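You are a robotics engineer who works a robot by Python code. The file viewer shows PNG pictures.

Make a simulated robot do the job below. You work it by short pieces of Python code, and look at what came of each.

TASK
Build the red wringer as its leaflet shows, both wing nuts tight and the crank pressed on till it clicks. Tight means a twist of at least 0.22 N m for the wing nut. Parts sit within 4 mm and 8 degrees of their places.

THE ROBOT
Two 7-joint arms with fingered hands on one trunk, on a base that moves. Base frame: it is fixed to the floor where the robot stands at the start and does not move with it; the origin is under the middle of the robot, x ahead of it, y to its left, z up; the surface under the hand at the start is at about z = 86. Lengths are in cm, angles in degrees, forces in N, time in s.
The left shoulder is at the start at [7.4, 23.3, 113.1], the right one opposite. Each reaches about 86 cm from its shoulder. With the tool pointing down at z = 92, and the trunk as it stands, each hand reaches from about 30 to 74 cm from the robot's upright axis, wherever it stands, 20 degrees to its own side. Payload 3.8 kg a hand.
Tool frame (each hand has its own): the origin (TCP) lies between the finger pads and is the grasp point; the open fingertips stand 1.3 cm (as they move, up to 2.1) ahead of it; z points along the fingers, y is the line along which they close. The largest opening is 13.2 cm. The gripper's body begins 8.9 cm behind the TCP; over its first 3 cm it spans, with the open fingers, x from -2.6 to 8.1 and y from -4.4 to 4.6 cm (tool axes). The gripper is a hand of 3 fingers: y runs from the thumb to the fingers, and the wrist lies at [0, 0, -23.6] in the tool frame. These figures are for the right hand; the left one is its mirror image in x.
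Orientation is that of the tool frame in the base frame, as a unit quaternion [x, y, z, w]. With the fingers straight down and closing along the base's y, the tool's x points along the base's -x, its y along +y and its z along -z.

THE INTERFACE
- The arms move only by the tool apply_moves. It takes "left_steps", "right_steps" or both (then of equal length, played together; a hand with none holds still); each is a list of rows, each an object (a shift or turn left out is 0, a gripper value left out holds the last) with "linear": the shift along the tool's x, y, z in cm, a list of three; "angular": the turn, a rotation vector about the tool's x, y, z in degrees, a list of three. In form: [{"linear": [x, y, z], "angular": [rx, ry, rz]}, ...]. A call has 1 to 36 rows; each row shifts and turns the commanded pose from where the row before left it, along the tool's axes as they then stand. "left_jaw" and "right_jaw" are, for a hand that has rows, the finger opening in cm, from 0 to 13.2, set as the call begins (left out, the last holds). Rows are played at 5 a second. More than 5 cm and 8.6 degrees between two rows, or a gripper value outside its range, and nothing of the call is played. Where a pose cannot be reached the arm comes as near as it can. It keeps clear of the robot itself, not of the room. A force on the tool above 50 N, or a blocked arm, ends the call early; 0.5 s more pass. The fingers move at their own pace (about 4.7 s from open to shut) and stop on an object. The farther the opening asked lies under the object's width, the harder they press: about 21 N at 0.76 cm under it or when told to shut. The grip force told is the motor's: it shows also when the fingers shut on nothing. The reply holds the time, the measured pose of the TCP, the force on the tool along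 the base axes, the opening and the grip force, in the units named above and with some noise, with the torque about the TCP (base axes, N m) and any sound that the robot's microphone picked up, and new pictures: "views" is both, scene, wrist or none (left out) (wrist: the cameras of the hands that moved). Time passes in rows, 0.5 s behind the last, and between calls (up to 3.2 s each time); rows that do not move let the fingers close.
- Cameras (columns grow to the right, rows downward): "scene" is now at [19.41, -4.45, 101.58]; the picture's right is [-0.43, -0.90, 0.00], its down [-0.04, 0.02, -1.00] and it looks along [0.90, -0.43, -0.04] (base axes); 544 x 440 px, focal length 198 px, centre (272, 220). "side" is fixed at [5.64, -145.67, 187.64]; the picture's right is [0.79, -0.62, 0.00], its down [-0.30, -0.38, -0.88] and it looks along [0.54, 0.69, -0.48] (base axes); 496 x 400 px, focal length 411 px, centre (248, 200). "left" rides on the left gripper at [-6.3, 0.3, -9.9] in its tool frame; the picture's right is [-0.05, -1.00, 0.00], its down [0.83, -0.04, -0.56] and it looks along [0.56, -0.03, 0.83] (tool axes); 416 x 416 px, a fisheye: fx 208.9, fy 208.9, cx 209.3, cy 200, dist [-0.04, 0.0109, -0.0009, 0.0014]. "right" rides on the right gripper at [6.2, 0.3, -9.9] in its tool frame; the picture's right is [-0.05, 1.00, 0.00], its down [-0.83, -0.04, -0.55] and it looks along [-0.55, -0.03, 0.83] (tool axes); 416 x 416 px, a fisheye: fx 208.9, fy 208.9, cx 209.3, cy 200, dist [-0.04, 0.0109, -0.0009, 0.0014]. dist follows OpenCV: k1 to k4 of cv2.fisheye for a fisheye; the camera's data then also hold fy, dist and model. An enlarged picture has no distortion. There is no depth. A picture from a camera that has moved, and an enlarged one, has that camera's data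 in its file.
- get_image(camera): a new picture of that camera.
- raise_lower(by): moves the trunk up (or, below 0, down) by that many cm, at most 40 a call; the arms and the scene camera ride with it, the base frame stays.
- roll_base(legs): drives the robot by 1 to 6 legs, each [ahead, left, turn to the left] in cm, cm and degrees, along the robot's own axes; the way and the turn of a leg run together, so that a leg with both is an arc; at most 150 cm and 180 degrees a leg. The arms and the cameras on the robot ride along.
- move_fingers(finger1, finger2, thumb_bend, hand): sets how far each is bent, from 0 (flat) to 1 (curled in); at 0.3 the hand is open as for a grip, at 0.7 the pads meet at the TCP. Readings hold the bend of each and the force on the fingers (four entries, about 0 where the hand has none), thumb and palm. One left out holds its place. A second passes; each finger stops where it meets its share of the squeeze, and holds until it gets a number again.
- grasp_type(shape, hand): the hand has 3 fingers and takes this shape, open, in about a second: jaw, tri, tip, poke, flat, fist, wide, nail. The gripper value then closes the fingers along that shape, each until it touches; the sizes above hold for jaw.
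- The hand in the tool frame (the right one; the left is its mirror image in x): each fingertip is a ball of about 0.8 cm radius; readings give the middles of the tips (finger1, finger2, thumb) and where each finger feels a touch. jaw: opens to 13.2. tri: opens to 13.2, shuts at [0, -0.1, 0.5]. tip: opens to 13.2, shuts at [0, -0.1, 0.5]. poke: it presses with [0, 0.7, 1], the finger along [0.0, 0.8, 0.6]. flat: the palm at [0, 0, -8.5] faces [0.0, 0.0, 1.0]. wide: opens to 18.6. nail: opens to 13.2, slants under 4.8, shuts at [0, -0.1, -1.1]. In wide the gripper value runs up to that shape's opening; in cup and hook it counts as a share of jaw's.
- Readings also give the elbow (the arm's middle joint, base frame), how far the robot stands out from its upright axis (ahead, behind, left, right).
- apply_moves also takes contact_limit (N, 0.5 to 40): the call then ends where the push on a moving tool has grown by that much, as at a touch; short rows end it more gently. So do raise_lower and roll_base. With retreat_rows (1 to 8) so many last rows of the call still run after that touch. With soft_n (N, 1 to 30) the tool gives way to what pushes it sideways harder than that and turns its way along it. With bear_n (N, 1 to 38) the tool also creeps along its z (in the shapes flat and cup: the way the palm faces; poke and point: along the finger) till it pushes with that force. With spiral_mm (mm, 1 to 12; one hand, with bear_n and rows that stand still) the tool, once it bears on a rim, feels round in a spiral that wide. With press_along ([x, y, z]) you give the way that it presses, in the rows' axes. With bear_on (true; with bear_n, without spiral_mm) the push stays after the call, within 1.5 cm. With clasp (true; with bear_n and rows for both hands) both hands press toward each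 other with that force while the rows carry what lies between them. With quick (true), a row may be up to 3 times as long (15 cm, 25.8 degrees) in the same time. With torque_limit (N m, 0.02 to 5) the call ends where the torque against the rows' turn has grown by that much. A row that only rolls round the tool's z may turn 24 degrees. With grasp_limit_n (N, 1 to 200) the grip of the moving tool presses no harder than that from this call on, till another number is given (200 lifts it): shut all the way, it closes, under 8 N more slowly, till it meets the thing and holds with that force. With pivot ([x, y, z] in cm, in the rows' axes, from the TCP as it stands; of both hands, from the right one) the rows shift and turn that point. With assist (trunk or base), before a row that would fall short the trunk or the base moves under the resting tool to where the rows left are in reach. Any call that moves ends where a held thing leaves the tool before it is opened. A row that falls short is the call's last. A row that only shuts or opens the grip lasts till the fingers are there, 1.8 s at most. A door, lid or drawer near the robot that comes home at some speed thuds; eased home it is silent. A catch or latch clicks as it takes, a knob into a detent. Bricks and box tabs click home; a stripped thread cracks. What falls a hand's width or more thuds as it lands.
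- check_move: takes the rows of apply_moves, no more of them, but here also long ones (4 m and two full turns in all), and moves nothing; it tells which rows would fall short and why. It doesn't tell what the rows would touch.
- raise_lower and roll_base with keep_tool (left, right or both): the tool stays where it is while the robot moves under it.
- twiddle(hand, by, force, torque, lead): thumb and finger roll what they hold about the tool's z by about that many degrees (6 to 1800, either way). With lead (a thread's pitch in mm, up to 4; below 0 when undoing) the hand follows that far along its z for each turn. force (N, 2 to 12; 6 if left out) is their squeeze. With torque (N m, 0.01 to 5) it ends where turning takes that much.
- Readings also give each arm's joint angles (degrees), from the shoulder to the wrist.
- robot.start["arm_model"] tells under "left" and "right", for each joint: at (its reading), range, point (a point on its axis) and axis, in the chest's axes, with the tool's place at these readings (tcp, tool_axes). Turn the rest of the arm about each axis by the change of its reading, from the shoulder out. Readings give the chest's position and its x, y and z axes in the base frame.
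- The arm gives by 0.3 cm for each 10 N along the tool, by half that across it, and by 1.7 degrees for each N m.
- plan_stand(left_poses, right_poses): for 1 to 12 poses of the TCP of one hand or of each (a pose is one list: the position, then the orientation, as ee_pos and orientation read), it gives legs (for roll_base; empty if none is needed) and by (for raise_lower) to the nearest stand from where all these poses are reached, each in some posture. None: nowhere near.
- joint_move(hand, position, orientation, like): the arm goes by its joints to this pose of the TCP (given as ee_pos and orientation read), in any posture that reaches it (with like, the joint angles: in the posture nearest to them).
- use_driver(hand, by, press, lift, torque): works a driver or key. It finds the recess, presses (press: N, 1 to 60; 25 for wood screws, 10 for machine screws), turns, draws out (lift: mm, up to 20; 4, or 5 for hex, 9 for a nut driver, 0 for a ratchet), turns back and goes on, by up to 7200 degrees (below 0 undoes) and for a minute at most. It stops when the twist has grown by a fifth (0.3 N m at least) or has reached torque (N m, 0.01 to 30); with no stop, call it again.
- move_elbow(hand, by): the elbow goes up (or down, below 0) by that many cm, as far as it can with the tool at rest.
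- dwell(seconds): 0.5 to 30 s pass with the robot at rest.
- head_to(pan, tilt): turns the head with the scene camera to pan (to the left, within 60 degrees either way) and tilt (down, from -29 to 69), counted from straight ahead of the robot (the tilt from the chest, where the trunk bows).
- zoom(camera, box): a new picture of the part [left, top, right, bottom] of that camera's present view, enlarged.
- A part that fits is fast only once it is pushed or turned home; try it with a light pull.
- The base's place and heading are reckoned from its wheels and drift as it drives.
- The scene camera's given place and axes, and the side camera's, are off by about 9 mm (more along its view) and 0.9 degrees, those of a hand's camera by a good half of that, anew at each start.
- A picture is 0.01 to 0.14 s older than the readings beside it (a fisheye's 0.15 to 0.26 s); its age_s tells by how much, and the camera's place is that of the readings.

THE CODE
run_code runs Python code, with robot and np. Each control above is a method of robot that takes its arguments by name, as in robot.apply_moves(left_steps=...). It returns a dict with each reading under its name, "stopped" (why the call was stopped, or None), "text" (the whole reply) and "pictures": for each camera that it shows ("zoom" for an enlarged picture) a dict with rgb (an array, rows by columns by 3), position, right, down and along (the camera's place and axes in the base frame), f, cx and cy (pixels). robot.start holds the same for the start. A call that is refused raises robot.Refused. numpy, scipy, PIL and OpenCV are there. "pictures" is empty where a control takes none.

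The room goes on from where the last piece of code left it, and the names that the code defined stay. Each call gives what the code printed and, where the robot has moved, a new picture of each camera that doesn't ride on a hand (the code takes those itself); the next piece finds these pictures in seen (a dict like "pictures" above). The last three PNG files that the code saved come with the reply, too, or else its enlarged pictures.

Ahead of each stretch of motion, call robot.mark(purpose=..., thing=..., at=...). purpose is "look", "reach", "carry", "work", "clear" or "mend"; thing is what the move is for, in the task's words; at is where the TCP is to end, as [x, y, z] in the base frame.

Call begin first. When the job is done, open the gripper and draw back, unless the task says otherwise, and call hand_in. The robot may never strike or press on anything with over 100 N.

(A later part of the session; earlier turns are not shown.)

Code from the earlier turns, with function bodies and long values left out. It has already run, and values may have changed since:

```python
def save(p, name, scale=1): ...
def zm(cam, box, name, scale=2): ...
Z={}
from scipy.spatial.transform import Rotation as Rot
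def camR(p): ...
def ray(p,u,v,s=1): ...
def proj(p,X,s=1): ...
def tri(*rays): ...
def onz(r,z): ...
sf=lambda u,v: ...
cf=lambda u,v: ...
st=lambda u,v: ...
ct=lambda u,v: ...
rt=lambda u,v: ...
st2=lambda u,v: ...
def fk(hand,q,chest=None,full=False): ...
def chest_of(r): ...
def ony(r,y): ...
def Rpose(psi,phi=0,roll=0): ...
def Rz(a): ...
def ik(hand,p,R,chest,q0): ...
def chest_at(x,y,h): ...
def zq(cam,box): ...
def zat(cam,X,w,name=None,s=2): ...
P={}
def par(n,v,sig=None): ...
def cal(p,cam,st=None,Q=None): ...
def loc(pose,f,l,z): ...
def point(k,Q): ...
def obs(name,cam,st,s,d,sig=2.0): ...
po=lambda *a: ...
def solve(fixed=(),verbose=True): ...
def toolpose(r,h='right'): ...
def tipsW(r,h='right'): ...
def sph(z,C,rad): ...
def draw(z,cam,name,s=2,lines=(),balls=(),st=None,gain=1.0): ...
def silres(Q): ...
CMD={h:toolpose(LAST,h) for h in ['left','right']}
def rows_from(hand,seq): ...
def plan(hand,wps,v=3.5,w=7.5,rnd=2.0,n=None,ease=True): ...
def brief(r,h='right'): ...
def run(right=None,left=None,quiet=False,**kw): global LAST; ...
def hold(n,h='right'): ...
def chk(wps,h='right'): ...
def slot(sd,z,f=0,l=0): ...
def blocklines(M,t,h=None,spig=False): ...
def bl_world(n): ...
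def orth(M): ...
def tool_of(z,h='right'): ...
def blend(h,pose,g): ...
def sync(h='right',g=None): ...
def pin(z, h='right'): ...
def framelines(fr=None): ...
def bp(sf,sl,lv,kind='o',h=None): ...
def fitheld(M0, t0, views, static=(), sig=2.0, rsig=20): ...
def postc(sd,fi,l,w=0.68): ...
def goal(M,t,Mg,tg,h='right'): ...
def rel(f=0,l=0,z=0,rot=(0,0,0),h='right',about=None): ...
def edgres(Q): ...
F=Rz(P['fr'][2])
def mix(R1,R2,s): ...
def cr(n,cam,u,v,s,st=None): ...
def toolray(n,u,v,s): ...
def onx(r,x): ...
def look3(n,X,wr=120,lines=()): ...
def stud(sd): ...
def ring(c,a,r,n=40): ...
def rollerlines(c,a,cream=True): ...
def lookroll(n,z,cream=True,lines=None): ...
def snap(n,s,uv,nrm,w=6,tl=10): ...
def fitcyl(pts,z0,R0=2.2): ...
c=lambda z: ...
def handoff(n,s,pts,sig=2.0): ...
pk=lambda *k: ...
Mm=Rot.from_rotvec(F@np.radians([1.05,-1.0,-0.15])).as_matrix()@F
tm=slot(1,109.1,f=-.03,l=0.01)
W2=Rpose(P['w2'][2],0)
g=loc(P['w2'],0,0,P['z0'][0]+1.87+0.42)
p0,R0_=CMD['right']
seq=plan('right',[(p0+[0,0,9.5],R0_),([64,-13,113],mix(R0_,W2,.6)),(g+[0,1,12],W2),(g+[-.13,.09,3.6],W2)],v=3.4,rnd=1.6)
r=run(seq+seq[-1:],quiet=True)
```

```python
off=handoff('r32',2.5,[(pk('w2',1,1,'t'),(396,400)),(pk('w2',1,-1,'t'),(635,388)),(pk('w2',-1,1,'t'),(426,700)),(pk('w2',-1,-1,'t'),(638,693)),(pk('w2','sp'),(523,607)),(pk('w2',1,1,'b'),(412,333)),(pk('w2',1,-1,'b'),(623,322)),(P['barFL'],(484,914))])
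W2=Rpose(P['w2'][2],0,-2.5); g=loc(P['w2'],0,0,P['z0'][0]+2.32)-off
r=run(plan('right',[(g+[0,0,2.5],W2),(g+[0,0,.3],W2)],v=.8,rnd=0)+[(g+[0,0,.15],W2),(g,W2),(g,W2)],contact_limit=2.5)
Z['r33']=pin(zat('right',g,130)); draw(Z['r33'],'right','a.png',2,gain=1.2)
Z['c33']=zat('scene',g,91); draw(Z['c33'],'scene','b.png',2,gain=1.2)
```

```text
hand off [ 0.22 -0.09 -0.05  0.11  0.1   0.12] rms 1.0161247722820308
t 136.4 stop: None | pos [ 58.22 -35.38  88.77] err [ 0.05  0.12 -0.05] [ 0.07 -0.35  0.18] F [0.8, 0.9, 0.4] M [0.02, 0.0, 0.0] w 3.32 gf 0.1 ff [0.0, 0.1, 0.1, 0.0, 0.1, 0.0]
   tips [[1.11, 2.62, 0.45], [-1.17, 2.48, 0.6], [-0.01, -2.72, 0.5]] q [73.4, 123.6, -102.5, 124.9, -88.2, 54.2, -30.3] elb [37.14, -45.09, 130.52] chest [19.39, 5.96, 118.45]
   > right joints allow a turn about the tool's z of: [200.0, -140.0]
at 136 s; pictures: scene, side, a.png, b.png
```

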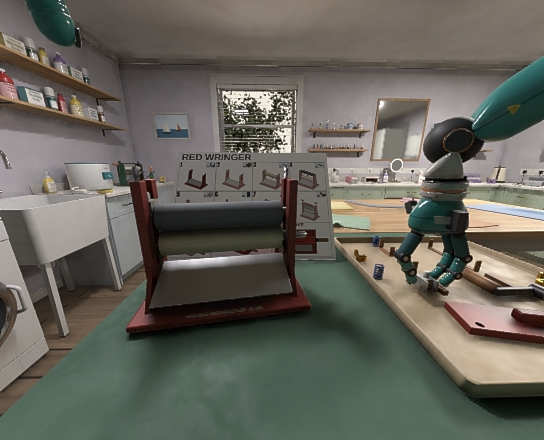

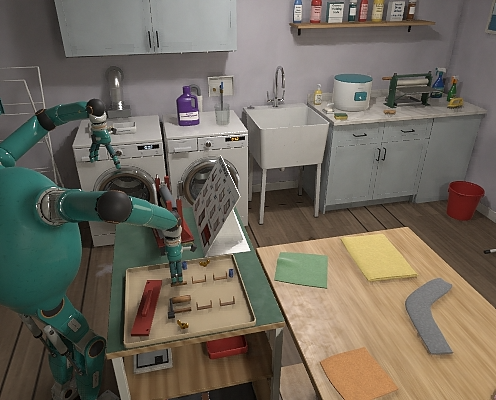

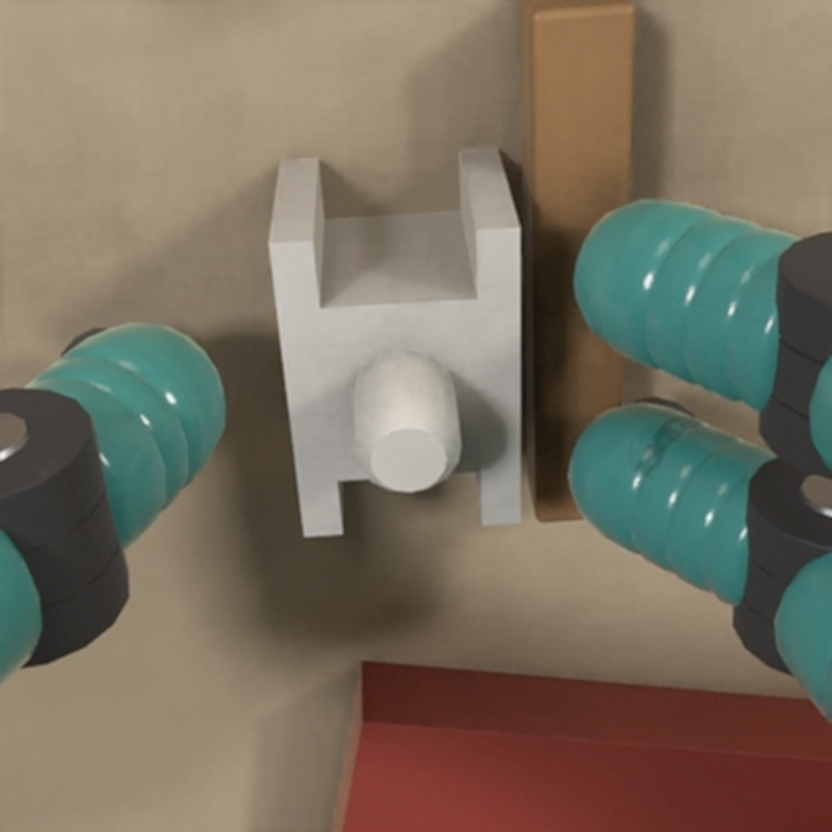

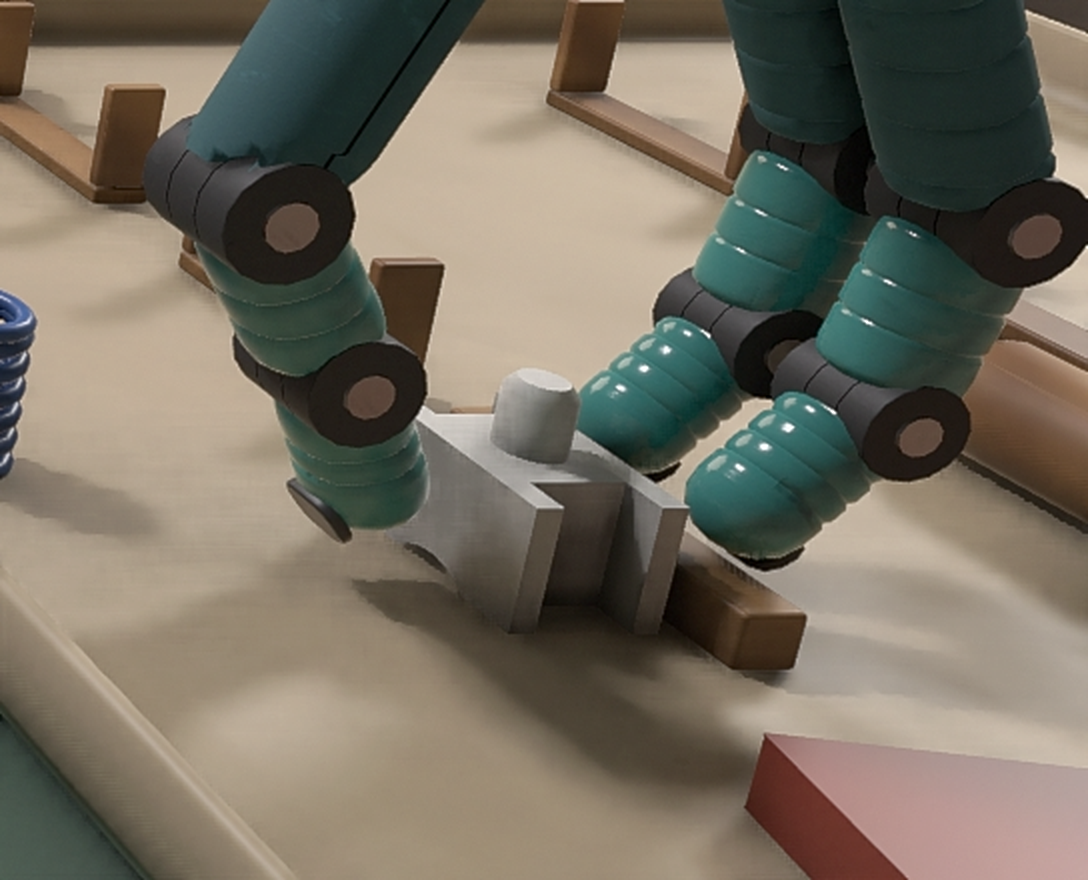

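```python
Mw=Rz(P['w2'][2]); o2=loc(P['w2'],0,0,P['z0'][0])
def inw(uv,x):
    o,d=cr('c33','scene',*uv,2); return onx((Mw.T@(o-o2),Mw.T@d),x)
print('nail',inw((768,570),-1.45),'tip',inw((735,505),-1.2),'thumb',inw((378,483),0))
for x in(-2.0,-2.2,-2.4): print('strip end',x,inw((806,613),x),inw((795,667),x))
```

```text
nail [-1.45 -2.91  0.9 ] tip [-1.2  -2.38  1.88] thumb [0.   2.27 1.53]
strip end -2.0 [-2.   -3.11  0.52] [-2.   -3.17 -0.44]
strip end -2.2 [-2.2  -2.9   0.66] [-2.2  -2.96 -0.29]
strip end -2.4 [-2.4  -2.69  0.8 ] [-2.4  -2.75 -0.14]
at 136 s; pictures: none, as the robot has not moved
```

```python
r=run([rel(0,0,.1)]*5,right_jaw=0,grasp_limit_n=10)
Z['r34']=pin(zat('right',g,130)); draw(Z['r34'],'right','a.png',2,gain=1.2)
Z['c34']=zat('scene',g,91); draw(Z['c34'],'scene','b.png',1.5,gain=1.2,lines=bl_world('w2'))
```

```text
t 137.5 stop: None | pos [ 58.2  -35.58  88.77] err [ 0.03 -0.08 -0.15] [ 0.07 -0.35  0.18] F [0.2, -0.3, -0.5] M [0.0, 0.01, 0.02] w 2.1 gf 10.4 ff [4.3, 2.9, 0.1, 0.0, 7.3, 0.0]
   tips [[1.23, 1.9, 0.52], [-1.23, 2.02, 0.5], [-0.03, -1.67, 0.41]] q [73.4, 123.7, -102.4, 124.9, -88.1, 54.4, -30.4] elb [36.79, -44.63, 130.44] chest [19.4, 5.96, 118.45]
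   > left_mean force: [-0.09, -0.11, 0.05]
   > right_mean force: [0.06, -0.13, 0.14]
   > right_touch: [[1.14, 1.33, 0.48], [-1.25, 1.4, 0.36], [0.03, -0.97, 0.41]]
   > right joints allow a turn about the tool's z of: [200.0, -140.0]
at 138 s; pictures: scene, side, a.png, b.png
```

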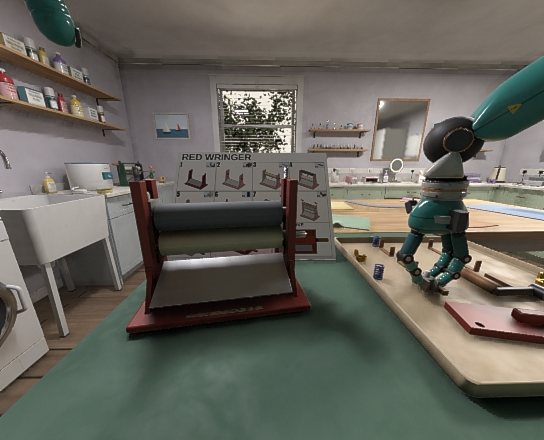

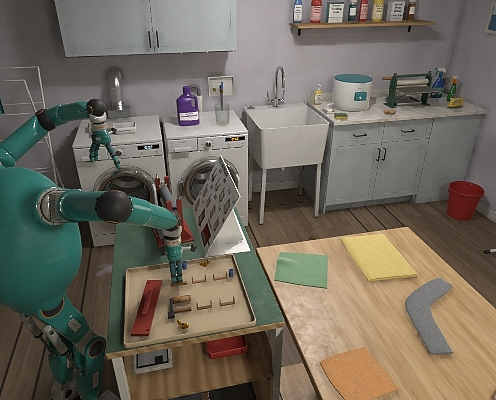

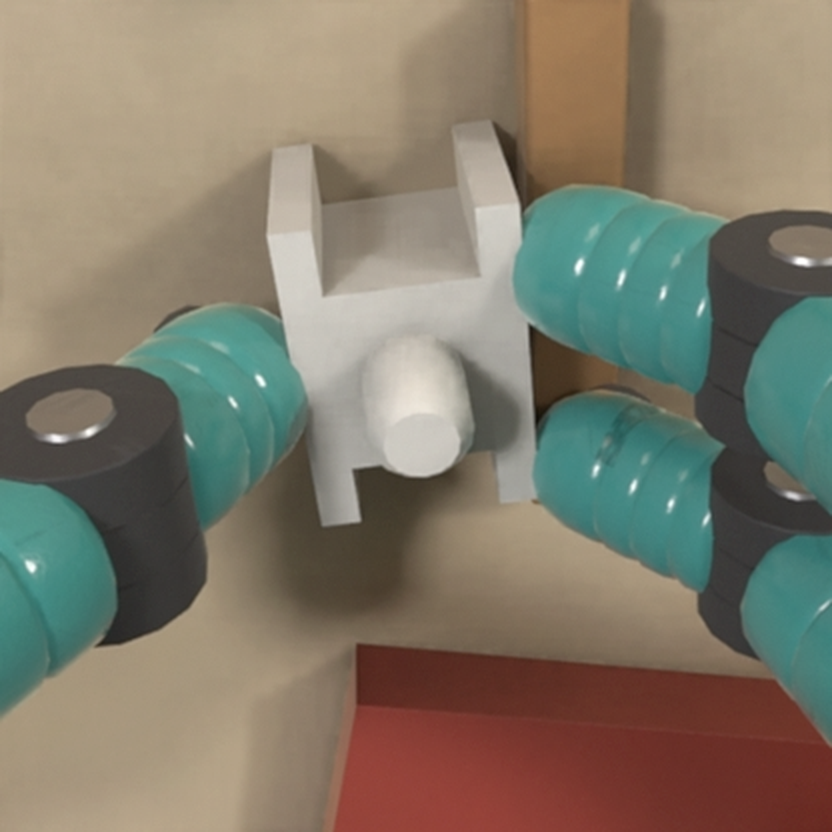

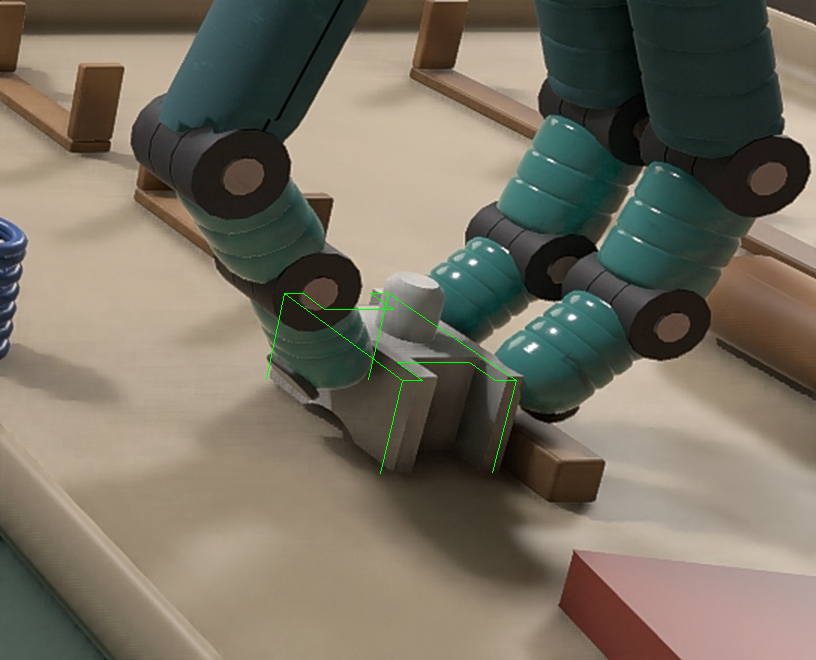

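```python
V=Rpose(P['fr'][2],0,-2); p0,R0_=CMD['right']; tg=slot(-1,111.6,f=-.35,l=-.1)
robot.mark(purpose='carry',thing='second white block',at=[float(v) for v in slot(-1,104.5)])
seq=[(p0+[0,0,z],R0_) for z in (.15,.45)]+plan('right',[(p0+[0,0,9],R0_),([63,-26,110],mix(R0_,V,.5)),(tg+[-2,-3,2.4],V),(tg,V)],v=3,rnd=2.2)
r=run(seq+seq[-1:]*2); sync()
look3('35',slot(-1,108.6),wr=130,lines=framelines())
```

```text
t 141.6 stop: None | pos [ 71.18 -12.54 111.54] err [ 0.01  0.14 -0.06] [-0.17  0.2  -0.23] F [0.4, 0.8, 0.1] M [0.01, -0.01, 0.01] w 2.03 gf 9.9 ff [4.9, 3.5, 0.0, 0.0, 8.5, 0.0]
   tips [[1.23, 1.9, 0.52], [-1.23, 2.02, 0.5], [0.04, -1.57, 0.34]] q [96.0, 87.8, -68.2, 104.2, -71.7, 101.8, -13.7] elb [54.68, -35.96, 129.26] chest [19.5, 6.03, 118.27]
   > left_mean force: [0.25, -0.12, -0.29]
   > right_mean force: [0.02, 0.03, 0.15]
   > right_touch: [[1.14, 1.3, 0.55], [-1.15, 1.34, 0.41], [0.01, -1.05, 0.42]]
   > right joints allow a turn about the tool's z of: [190.0, -160.0]
sync [ 71.17 -12.65 111.57] meas-cmd [-0.    0.12 -0.1 ] [-0.12  0.19 -0.22]
at 142 s; pictures: scene, side, a.png, b.png, c.png
```

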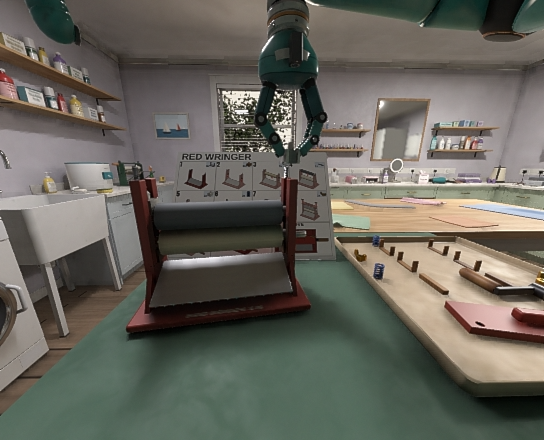

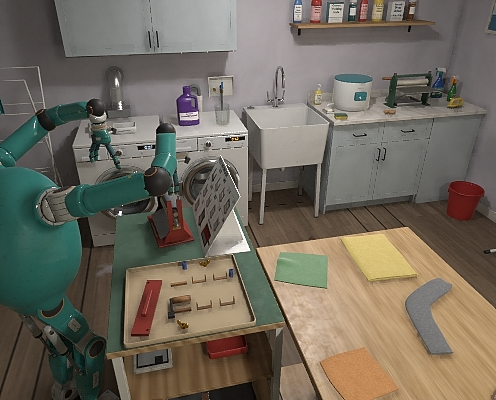

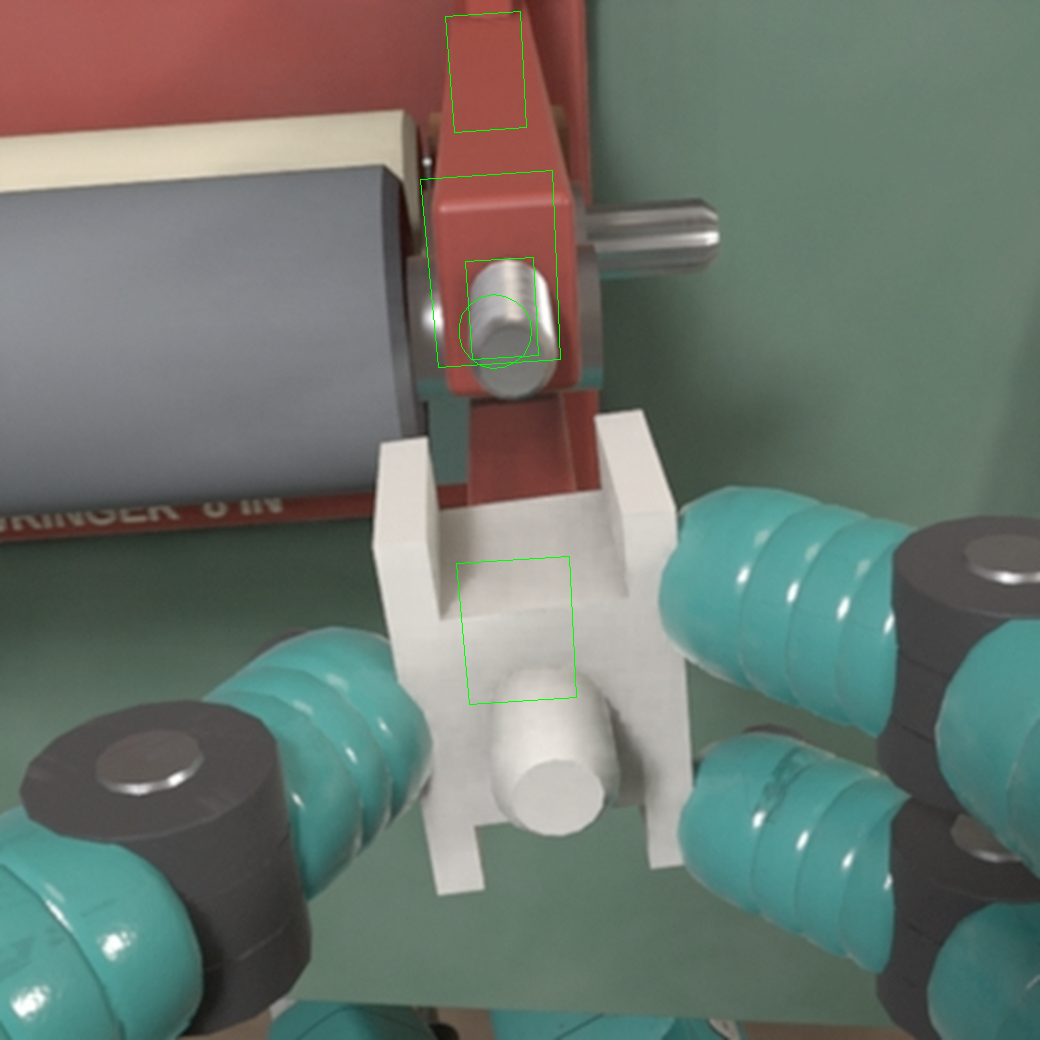

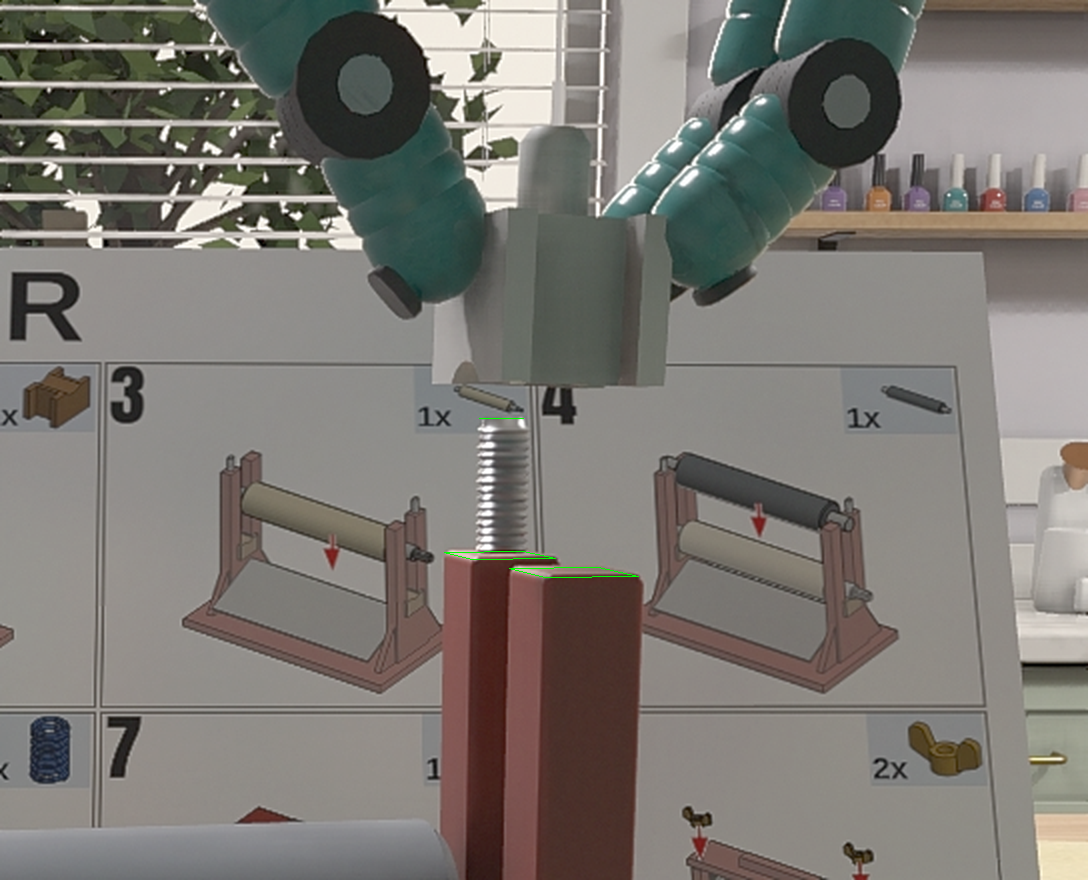

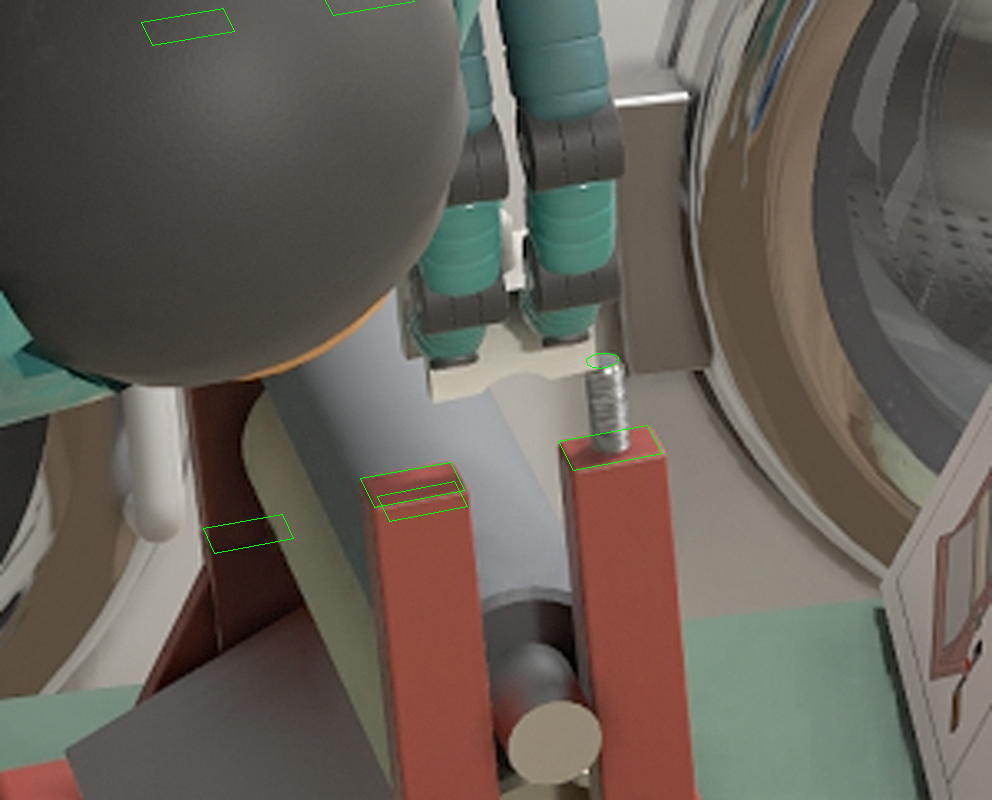

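```python
Vr=('r35','right',2.5,[(bp(1,1,'b'),(380,442)),(bp(1,1,'b','i'),(427,437)),(bp(1,-1,'b','i'),(594,416)),(bp(1,-1,'b'),(641,410)),(bp(1,1,'t'),(373,547)),(bp(1,-1,'t'),(678,510)),(bp(-1,1,'t'),(438,895)),(bp(-1,1,'t','i'),(485,889)),(bp(-1,-1,'t','i'),(651,869)),(bp(1,1,'t','c'),(440,620)),(bp(1,-1,'t','c'),(627,596)),(bp(-1,1,'t','c'),(475,827)),(bp(-1,-1,'t','c'),(644,804))])
Vc=('c35','scene',2,[(bp(-1,1,'t'),(508,208)),(bp(-1,1,'b'),(501,383)),(bp(-1,1,'t','i'),(538,209)),(bp(-1,1,'b','i'),(531,384)),(bp(-1,-1,'t','i'),(645,212)),(bp(-1,-1,'b','i'),(635,386)),(bp(-1,-1,'b'),(665,386)),(bp(1,1,'b'),(432,384))])
Vs=('s35','side',2,[(bp(-1,-1,'b'),(432,402))])
St=[('r35',2.5,[(postc(-1,2,1),(432,204)),(postc(-1,2,-1),(573,193)),(postc(-1,1,1),(447,397)),(postc(-1,1,-1),(581,388)),(stud(-1),(514,362))])]
M1,t1=fitheld(F,slot(-1,109.2),[Vr],St)
M,t=fitheld(F,slot(-1,109.2),[Vr,Vc,Vs],St)
if np.linalg.norm(t-t1)<0.25:
    seq=plan('right',[goal(M,t,F,slot(-1,108.85)),goal(M,t,F,slot(-1,106.98))],v=.6,w=2,rnd=0); r=run(seq+seq[-1:],quiet=True)
    look3('36',slot(-1,107.5),lines=())
```

```text
r35 rms 1.2 max 3.6 [-0.03  0.11]
r35 static rms 1.4 [ 0.14 -0.13]
offset in frame axes [-0.04 -0.03  0.02] rot [ 1.75 -0.98  3.01] hand off [ 0.25  0.07 -0.2 ] [-0.06 -0.07  0.  ]
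r35 rms 1.4 max 3.8 [0.05 0.22]
c35 rms 2.0 max 5.1 [-0.37  0.15]
s35 rms 1.6 max 1.7 [1.66 1.49]
r35 static rms 1.5 [-0.3  -0.46]
offset in frame axes [-0.05 -0.05  0.03] rot [ 1.32 -0.56  3.25] hand off [ 0.25  0.07 -0.18] [-0.09  0.01  0.07]
at 143 s; pictures: scene, side, a.png, b.png, c.png
```

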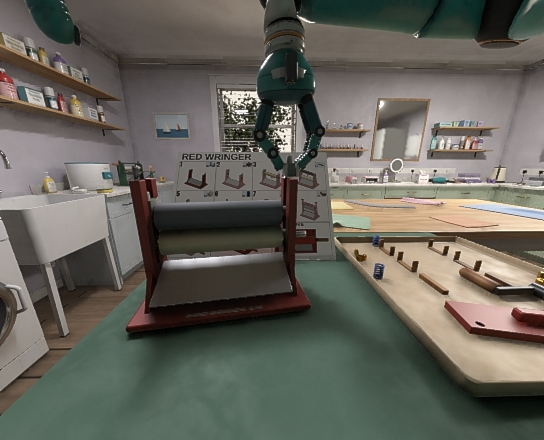

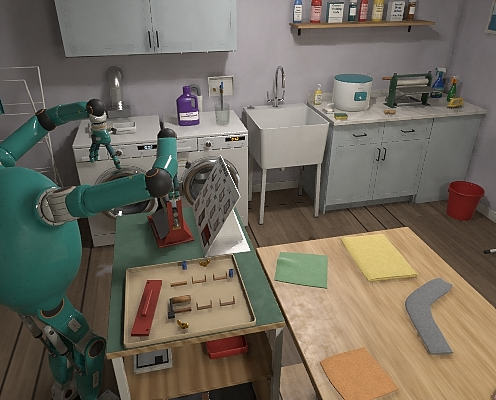

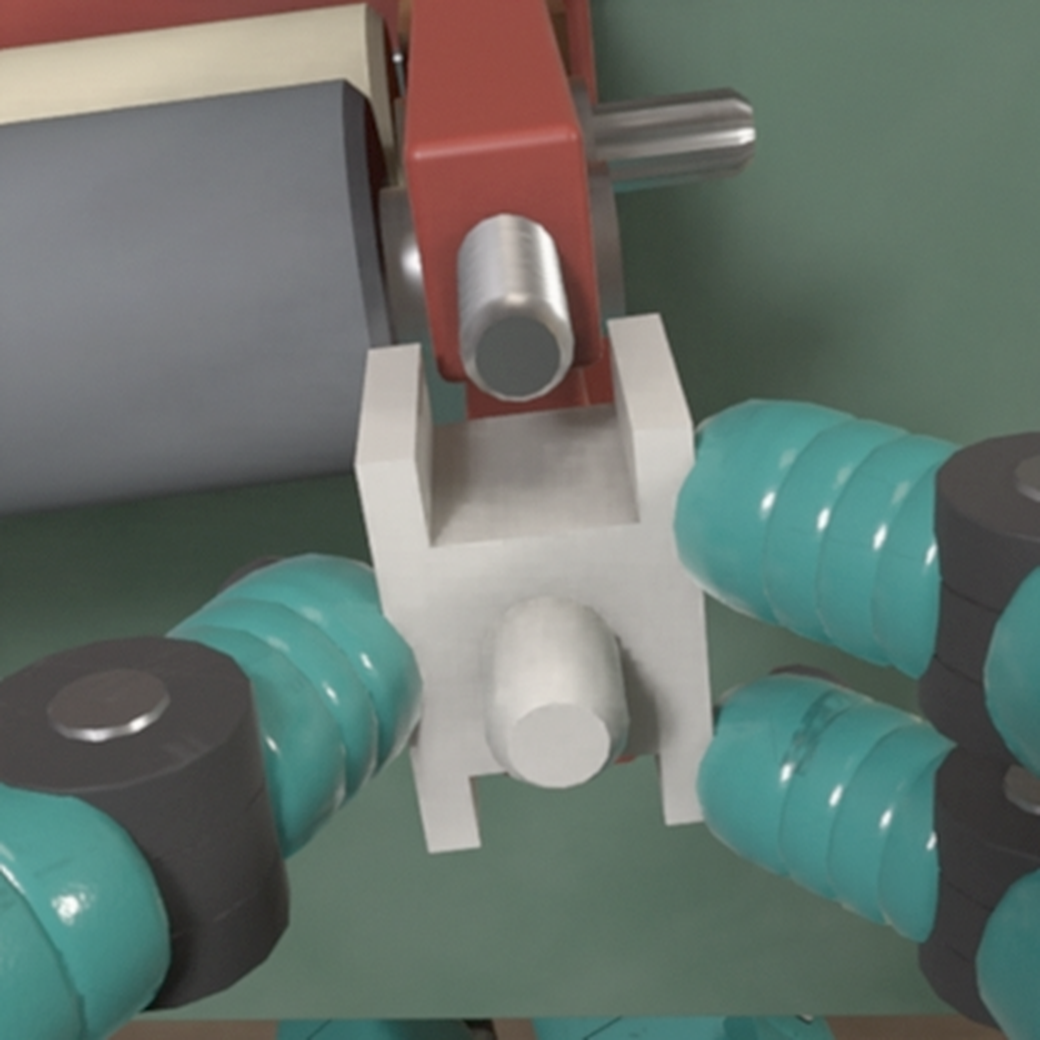

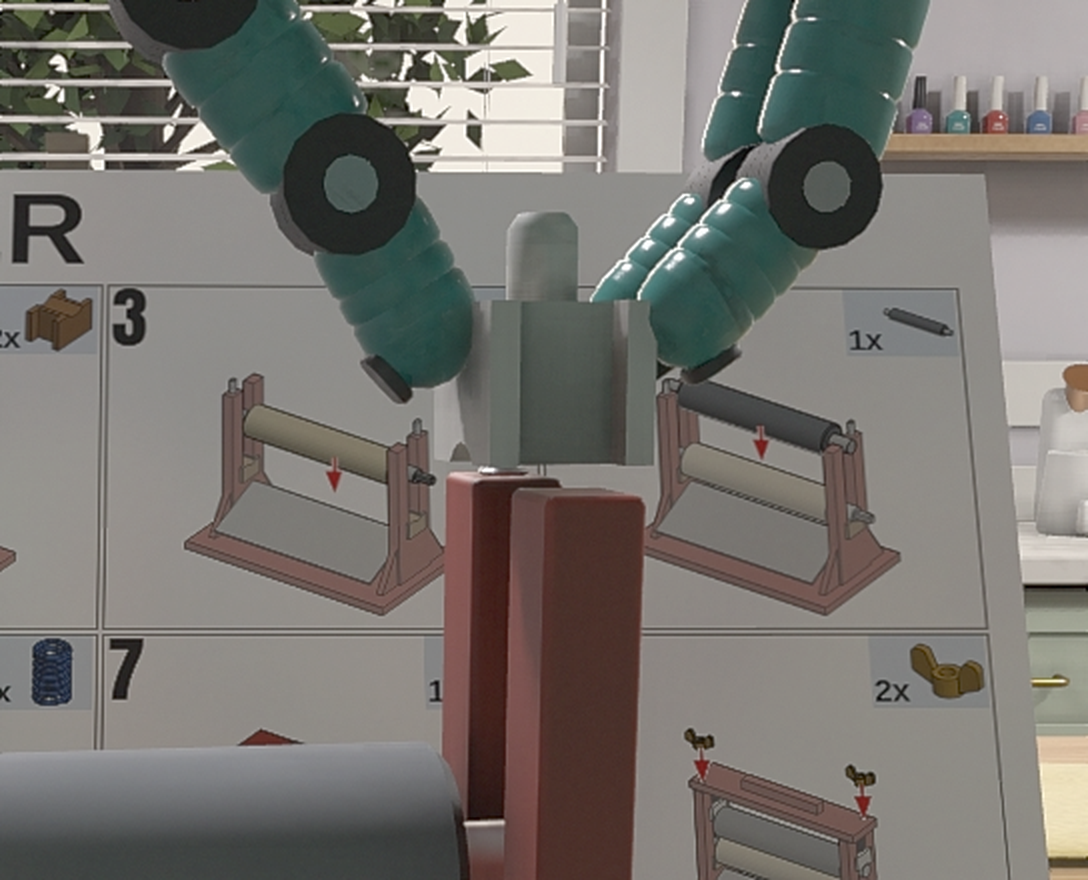

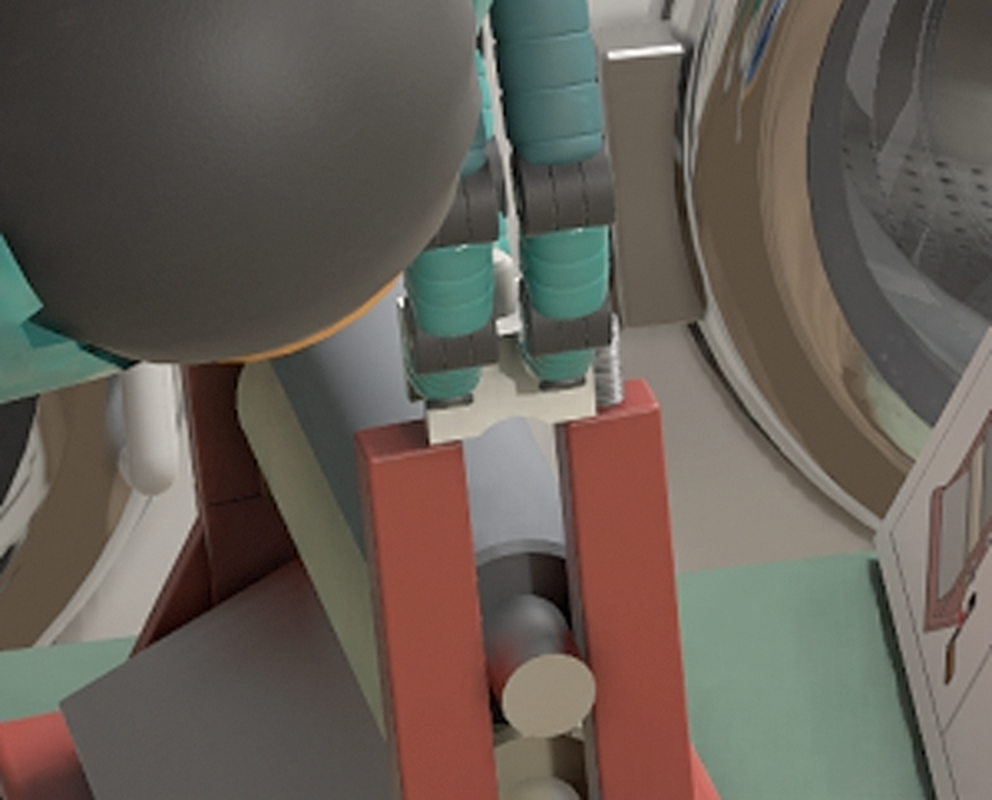

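```python
seq=[rel(.12,0,0)]+[rel(.12,0,-z) for z in [.03,.1,.2,.32,.48,.7,1.0]]+[rel(.10,0,-z) for z in list(np.arange(1.4,4.2,.45))+[4.4,4.58,4.7]]
r=run(seq,contact_limit=2.8); sync(); CR=CMD['right']
if not r['stopped']:
    robot.mark(purpose='clear',thing='second white block',at=[float(v) for v in slot(-1,113)])
    r=run(hold(1),right_jaw=3.5,quiet=True)
look3('37',slot(-1,103),lines=blocklines(F,slot(-1,101.42)))
```

```text
t 147.2 stop: None | pos [ 71.34 -12.57 104.59] err [-0.03  0.02 -0.03] [0.05 0.14 0.27] F [0.0, 0.2, -0.7] M [0.01, -0.02, 0.01] w 1.95 gf 10.2 ff [5.1, 3.3, 0.0, 0.1, 8.4, 0.0]
   tips [[1.21, 1.81, 0.52], [-1.23, 2.02, 0.5], [-0.01, -1.68, 0.4]] q [88.6, 86.9, -70.7, 107.4, -76.1, 94.3, -10.0] elb [54.95, -35.87, 126.68] chest [19.5, 6.03, 118.27]
   > right_touch: [[1.13, 1.18, 0.53], [-1.18, 1.43, 0.43], [-0.05, -1.01, 0.44]]
   > right joints allow a turn about the tool's z of: [180.0, -160.0]
sync [ 71.36 -12.59 104.61] meas-cmd [-0.03 -0.01 -0.06] [0.08 0.11 0.19]
at 148 s; pictures: scene, side, a.png, b.png, c.png
```

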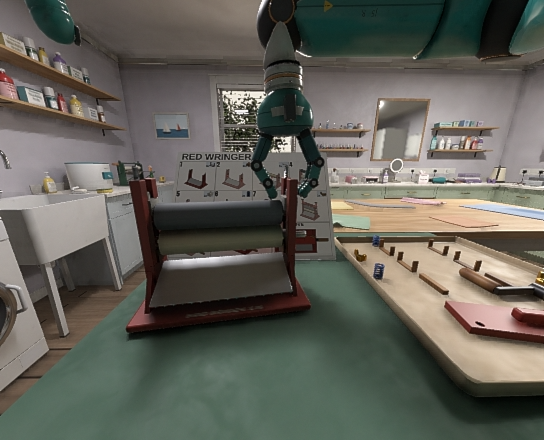

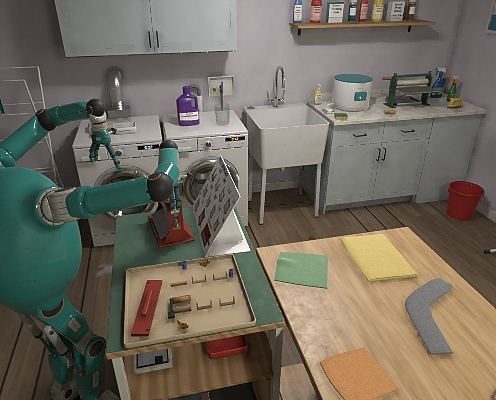

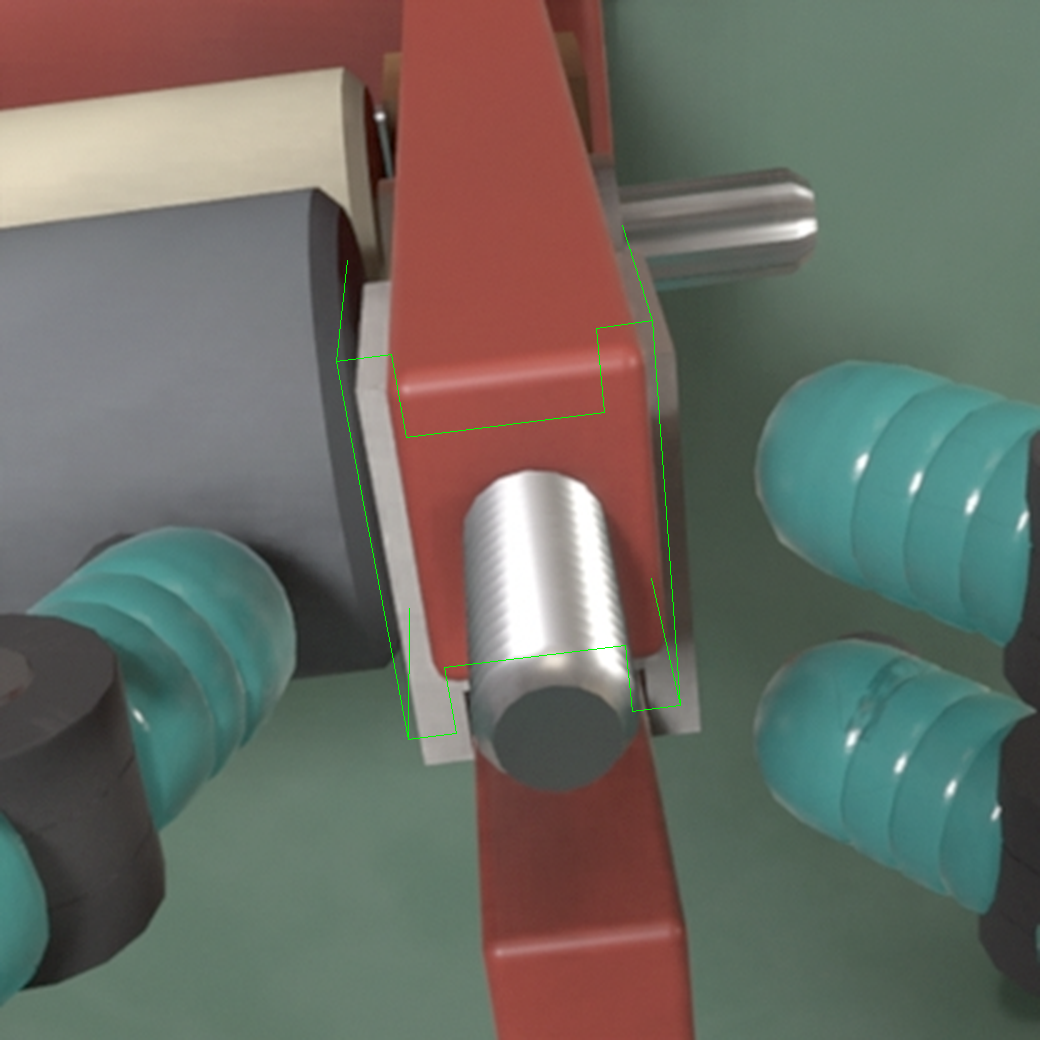

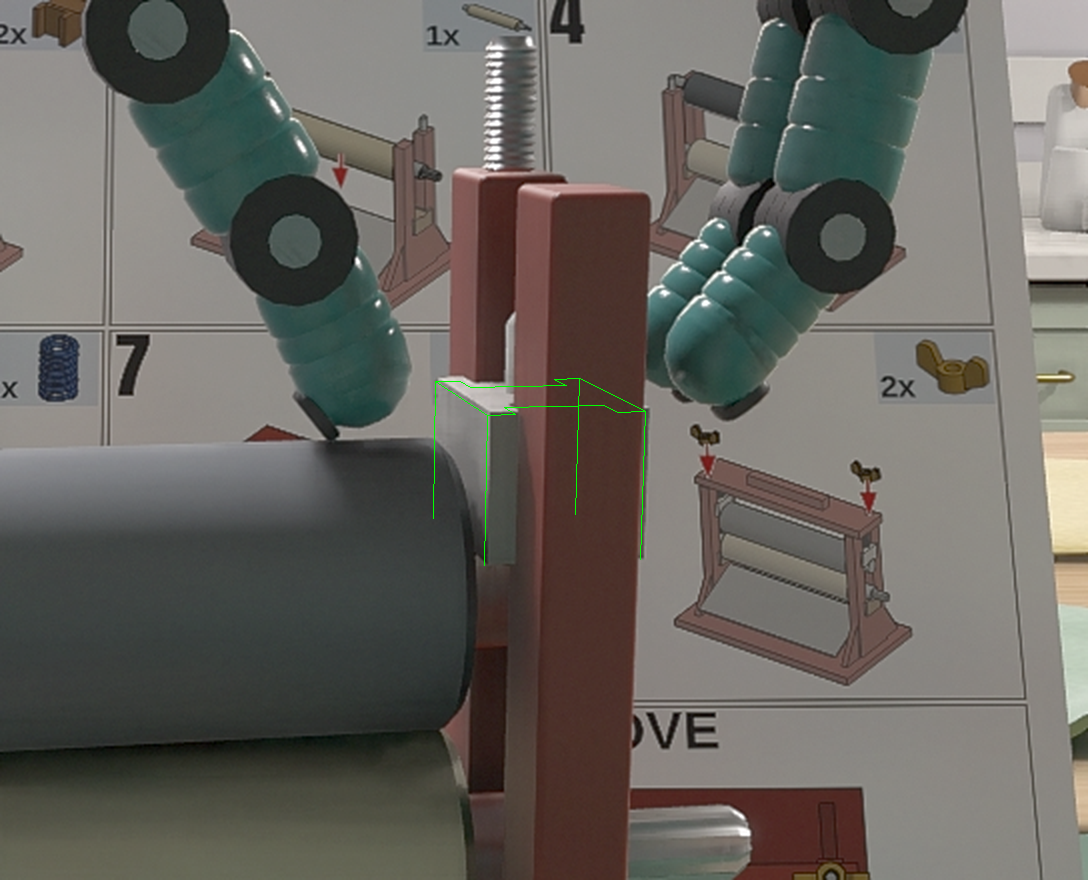

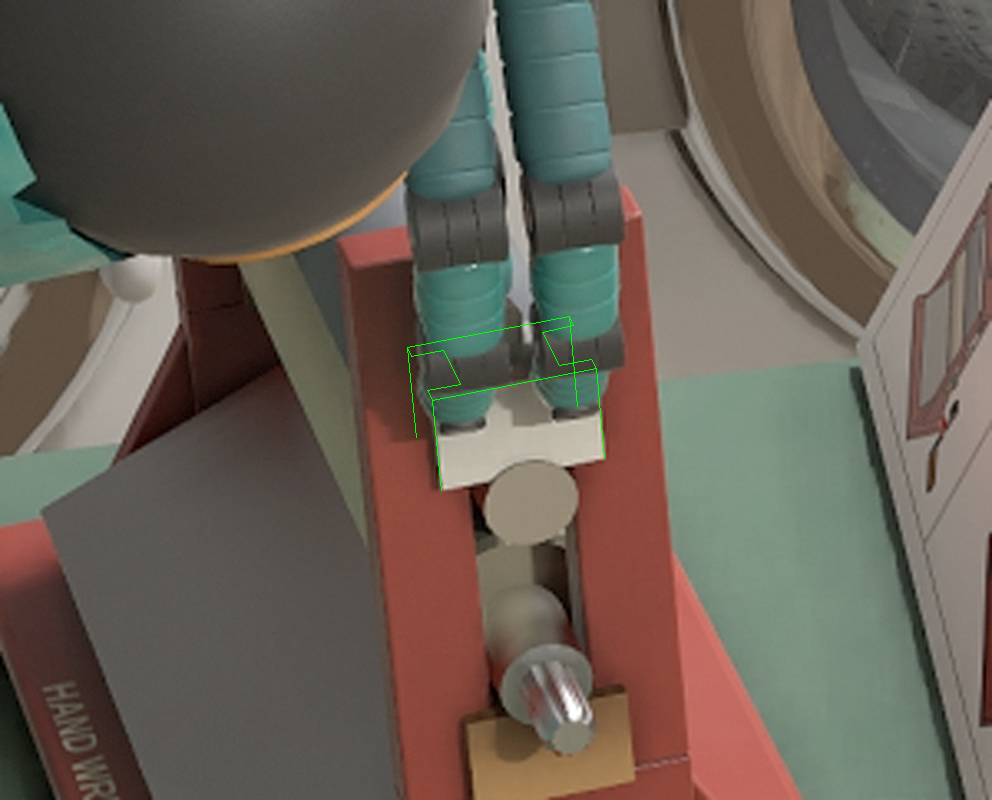

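```python
sp2,e=tri(cr('s18r','side',909,213,2.4),cr('r24_sp','right',308,321,2),cr('r1_tray','right',421,862,2.5,'st1')); print(sp2,e,P['sp1'])
z0=P['z0'][0]; HS=3.15; RS=0.85
def springlines(b,a=(0,0,1)):
    a=np.array(a,float); return [ring(b,a,RS),ring(np.array(b)+a*HS,a,RS),ring(np.array(b)+a*HS,a,RS-.26)]
S1=Rpose(-40,0); s1=np.array([P['sp1'][0],P['sp1'][1],z0]); g=s1+[0,0,HS-.15+.43]-S1@np.array([0,.23,0]); p0,R0_=CMD['right']
robot.mark(purpose='reach',thing='first spring',at=[float(v) for v in g])
r=run(plan('right',[(p0+[0,0,7],R0_)],v=2.4,ease=False),quiet=True)
seq=plan('right',[(p0+[-2,-6,8.5],mix(R0_,S1,.3)),(g+[0,1.5,15],S1),(g+[-.2,.09,2.8],S1)],v=3.2,rnd=1.8)
print(len(seq),[np.round(s[0],1).tolist() for s in seq[:14]])
r=run(seq+seq[-1:],right_jaw=2.5); sync()
Z['r38']=pin(zat('right',g-[0,0,1],130)); draw(Z['r38'],'right','a.png',2.5,lines=springlines(s1),gain=1.2)
Z['c38']=zat('scene',g,91); draw(Z['c38'],'scene','b.png',2,gain=1.2,lines=springlines(s1),balls=[(t,.75) for t in np.array(r['right_fingertips'])@CMD['right'][1].T+CMD['right'][0]])
```

```text
[ 76.07 -45.35  89.3 ] [0.05, 0.04, 0.07] [ 64.46 -30.59  89.36]
12 [[70.9, -14.0, 112.0], [69.9, -16.9, 112.6], [68.9, -19.6, 112.1], [67.8, -21.9, 110.4], [66.8, -24.3, 108.6], [65.7, -26.6, 106.7], [64.8, -28.5, 104.6], [64.6, -29.2, 101.8], [64.5, -29.6, 98.6], [64.5, -30.0, 95.5], [64.4, -30.2, 93.5], [64.4, -30.3, 92.7]]
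t 152.2 stop: None | pos [ 64.37 -30.23  92.63] err [-0.04  0.09 -0.05] [ 0.03 -0.25  0.12] F [-0.3, -0.2, -0.4] M [0.0, 0.0, 0.03] w 2.44 gf 0.1 ff [0.0, 0.0, 0.1, 0.1, 0.0, 0.1]
   tips [[1.2, 2.08, 0.47], [-1.2, 2.09, 0.55], [-0.03, -2.11, 0.38]] q [70.3, 116.2, -85.9, 119.8, -80.5, 62.3, -12.8] elb [41.41, -44.08, 129.69] chest [19.52, 6.04, 118.26]
   > right joints allow a turn about the tool's z of: [180.0, -160.0]
sync [ 64.41 -30.29  92.68] meas-cmd [0.01 0.1  0.01] [ 0.1  -0.26  0.07]
at 152 s; pictures: scene, side, a.png, b.png
```

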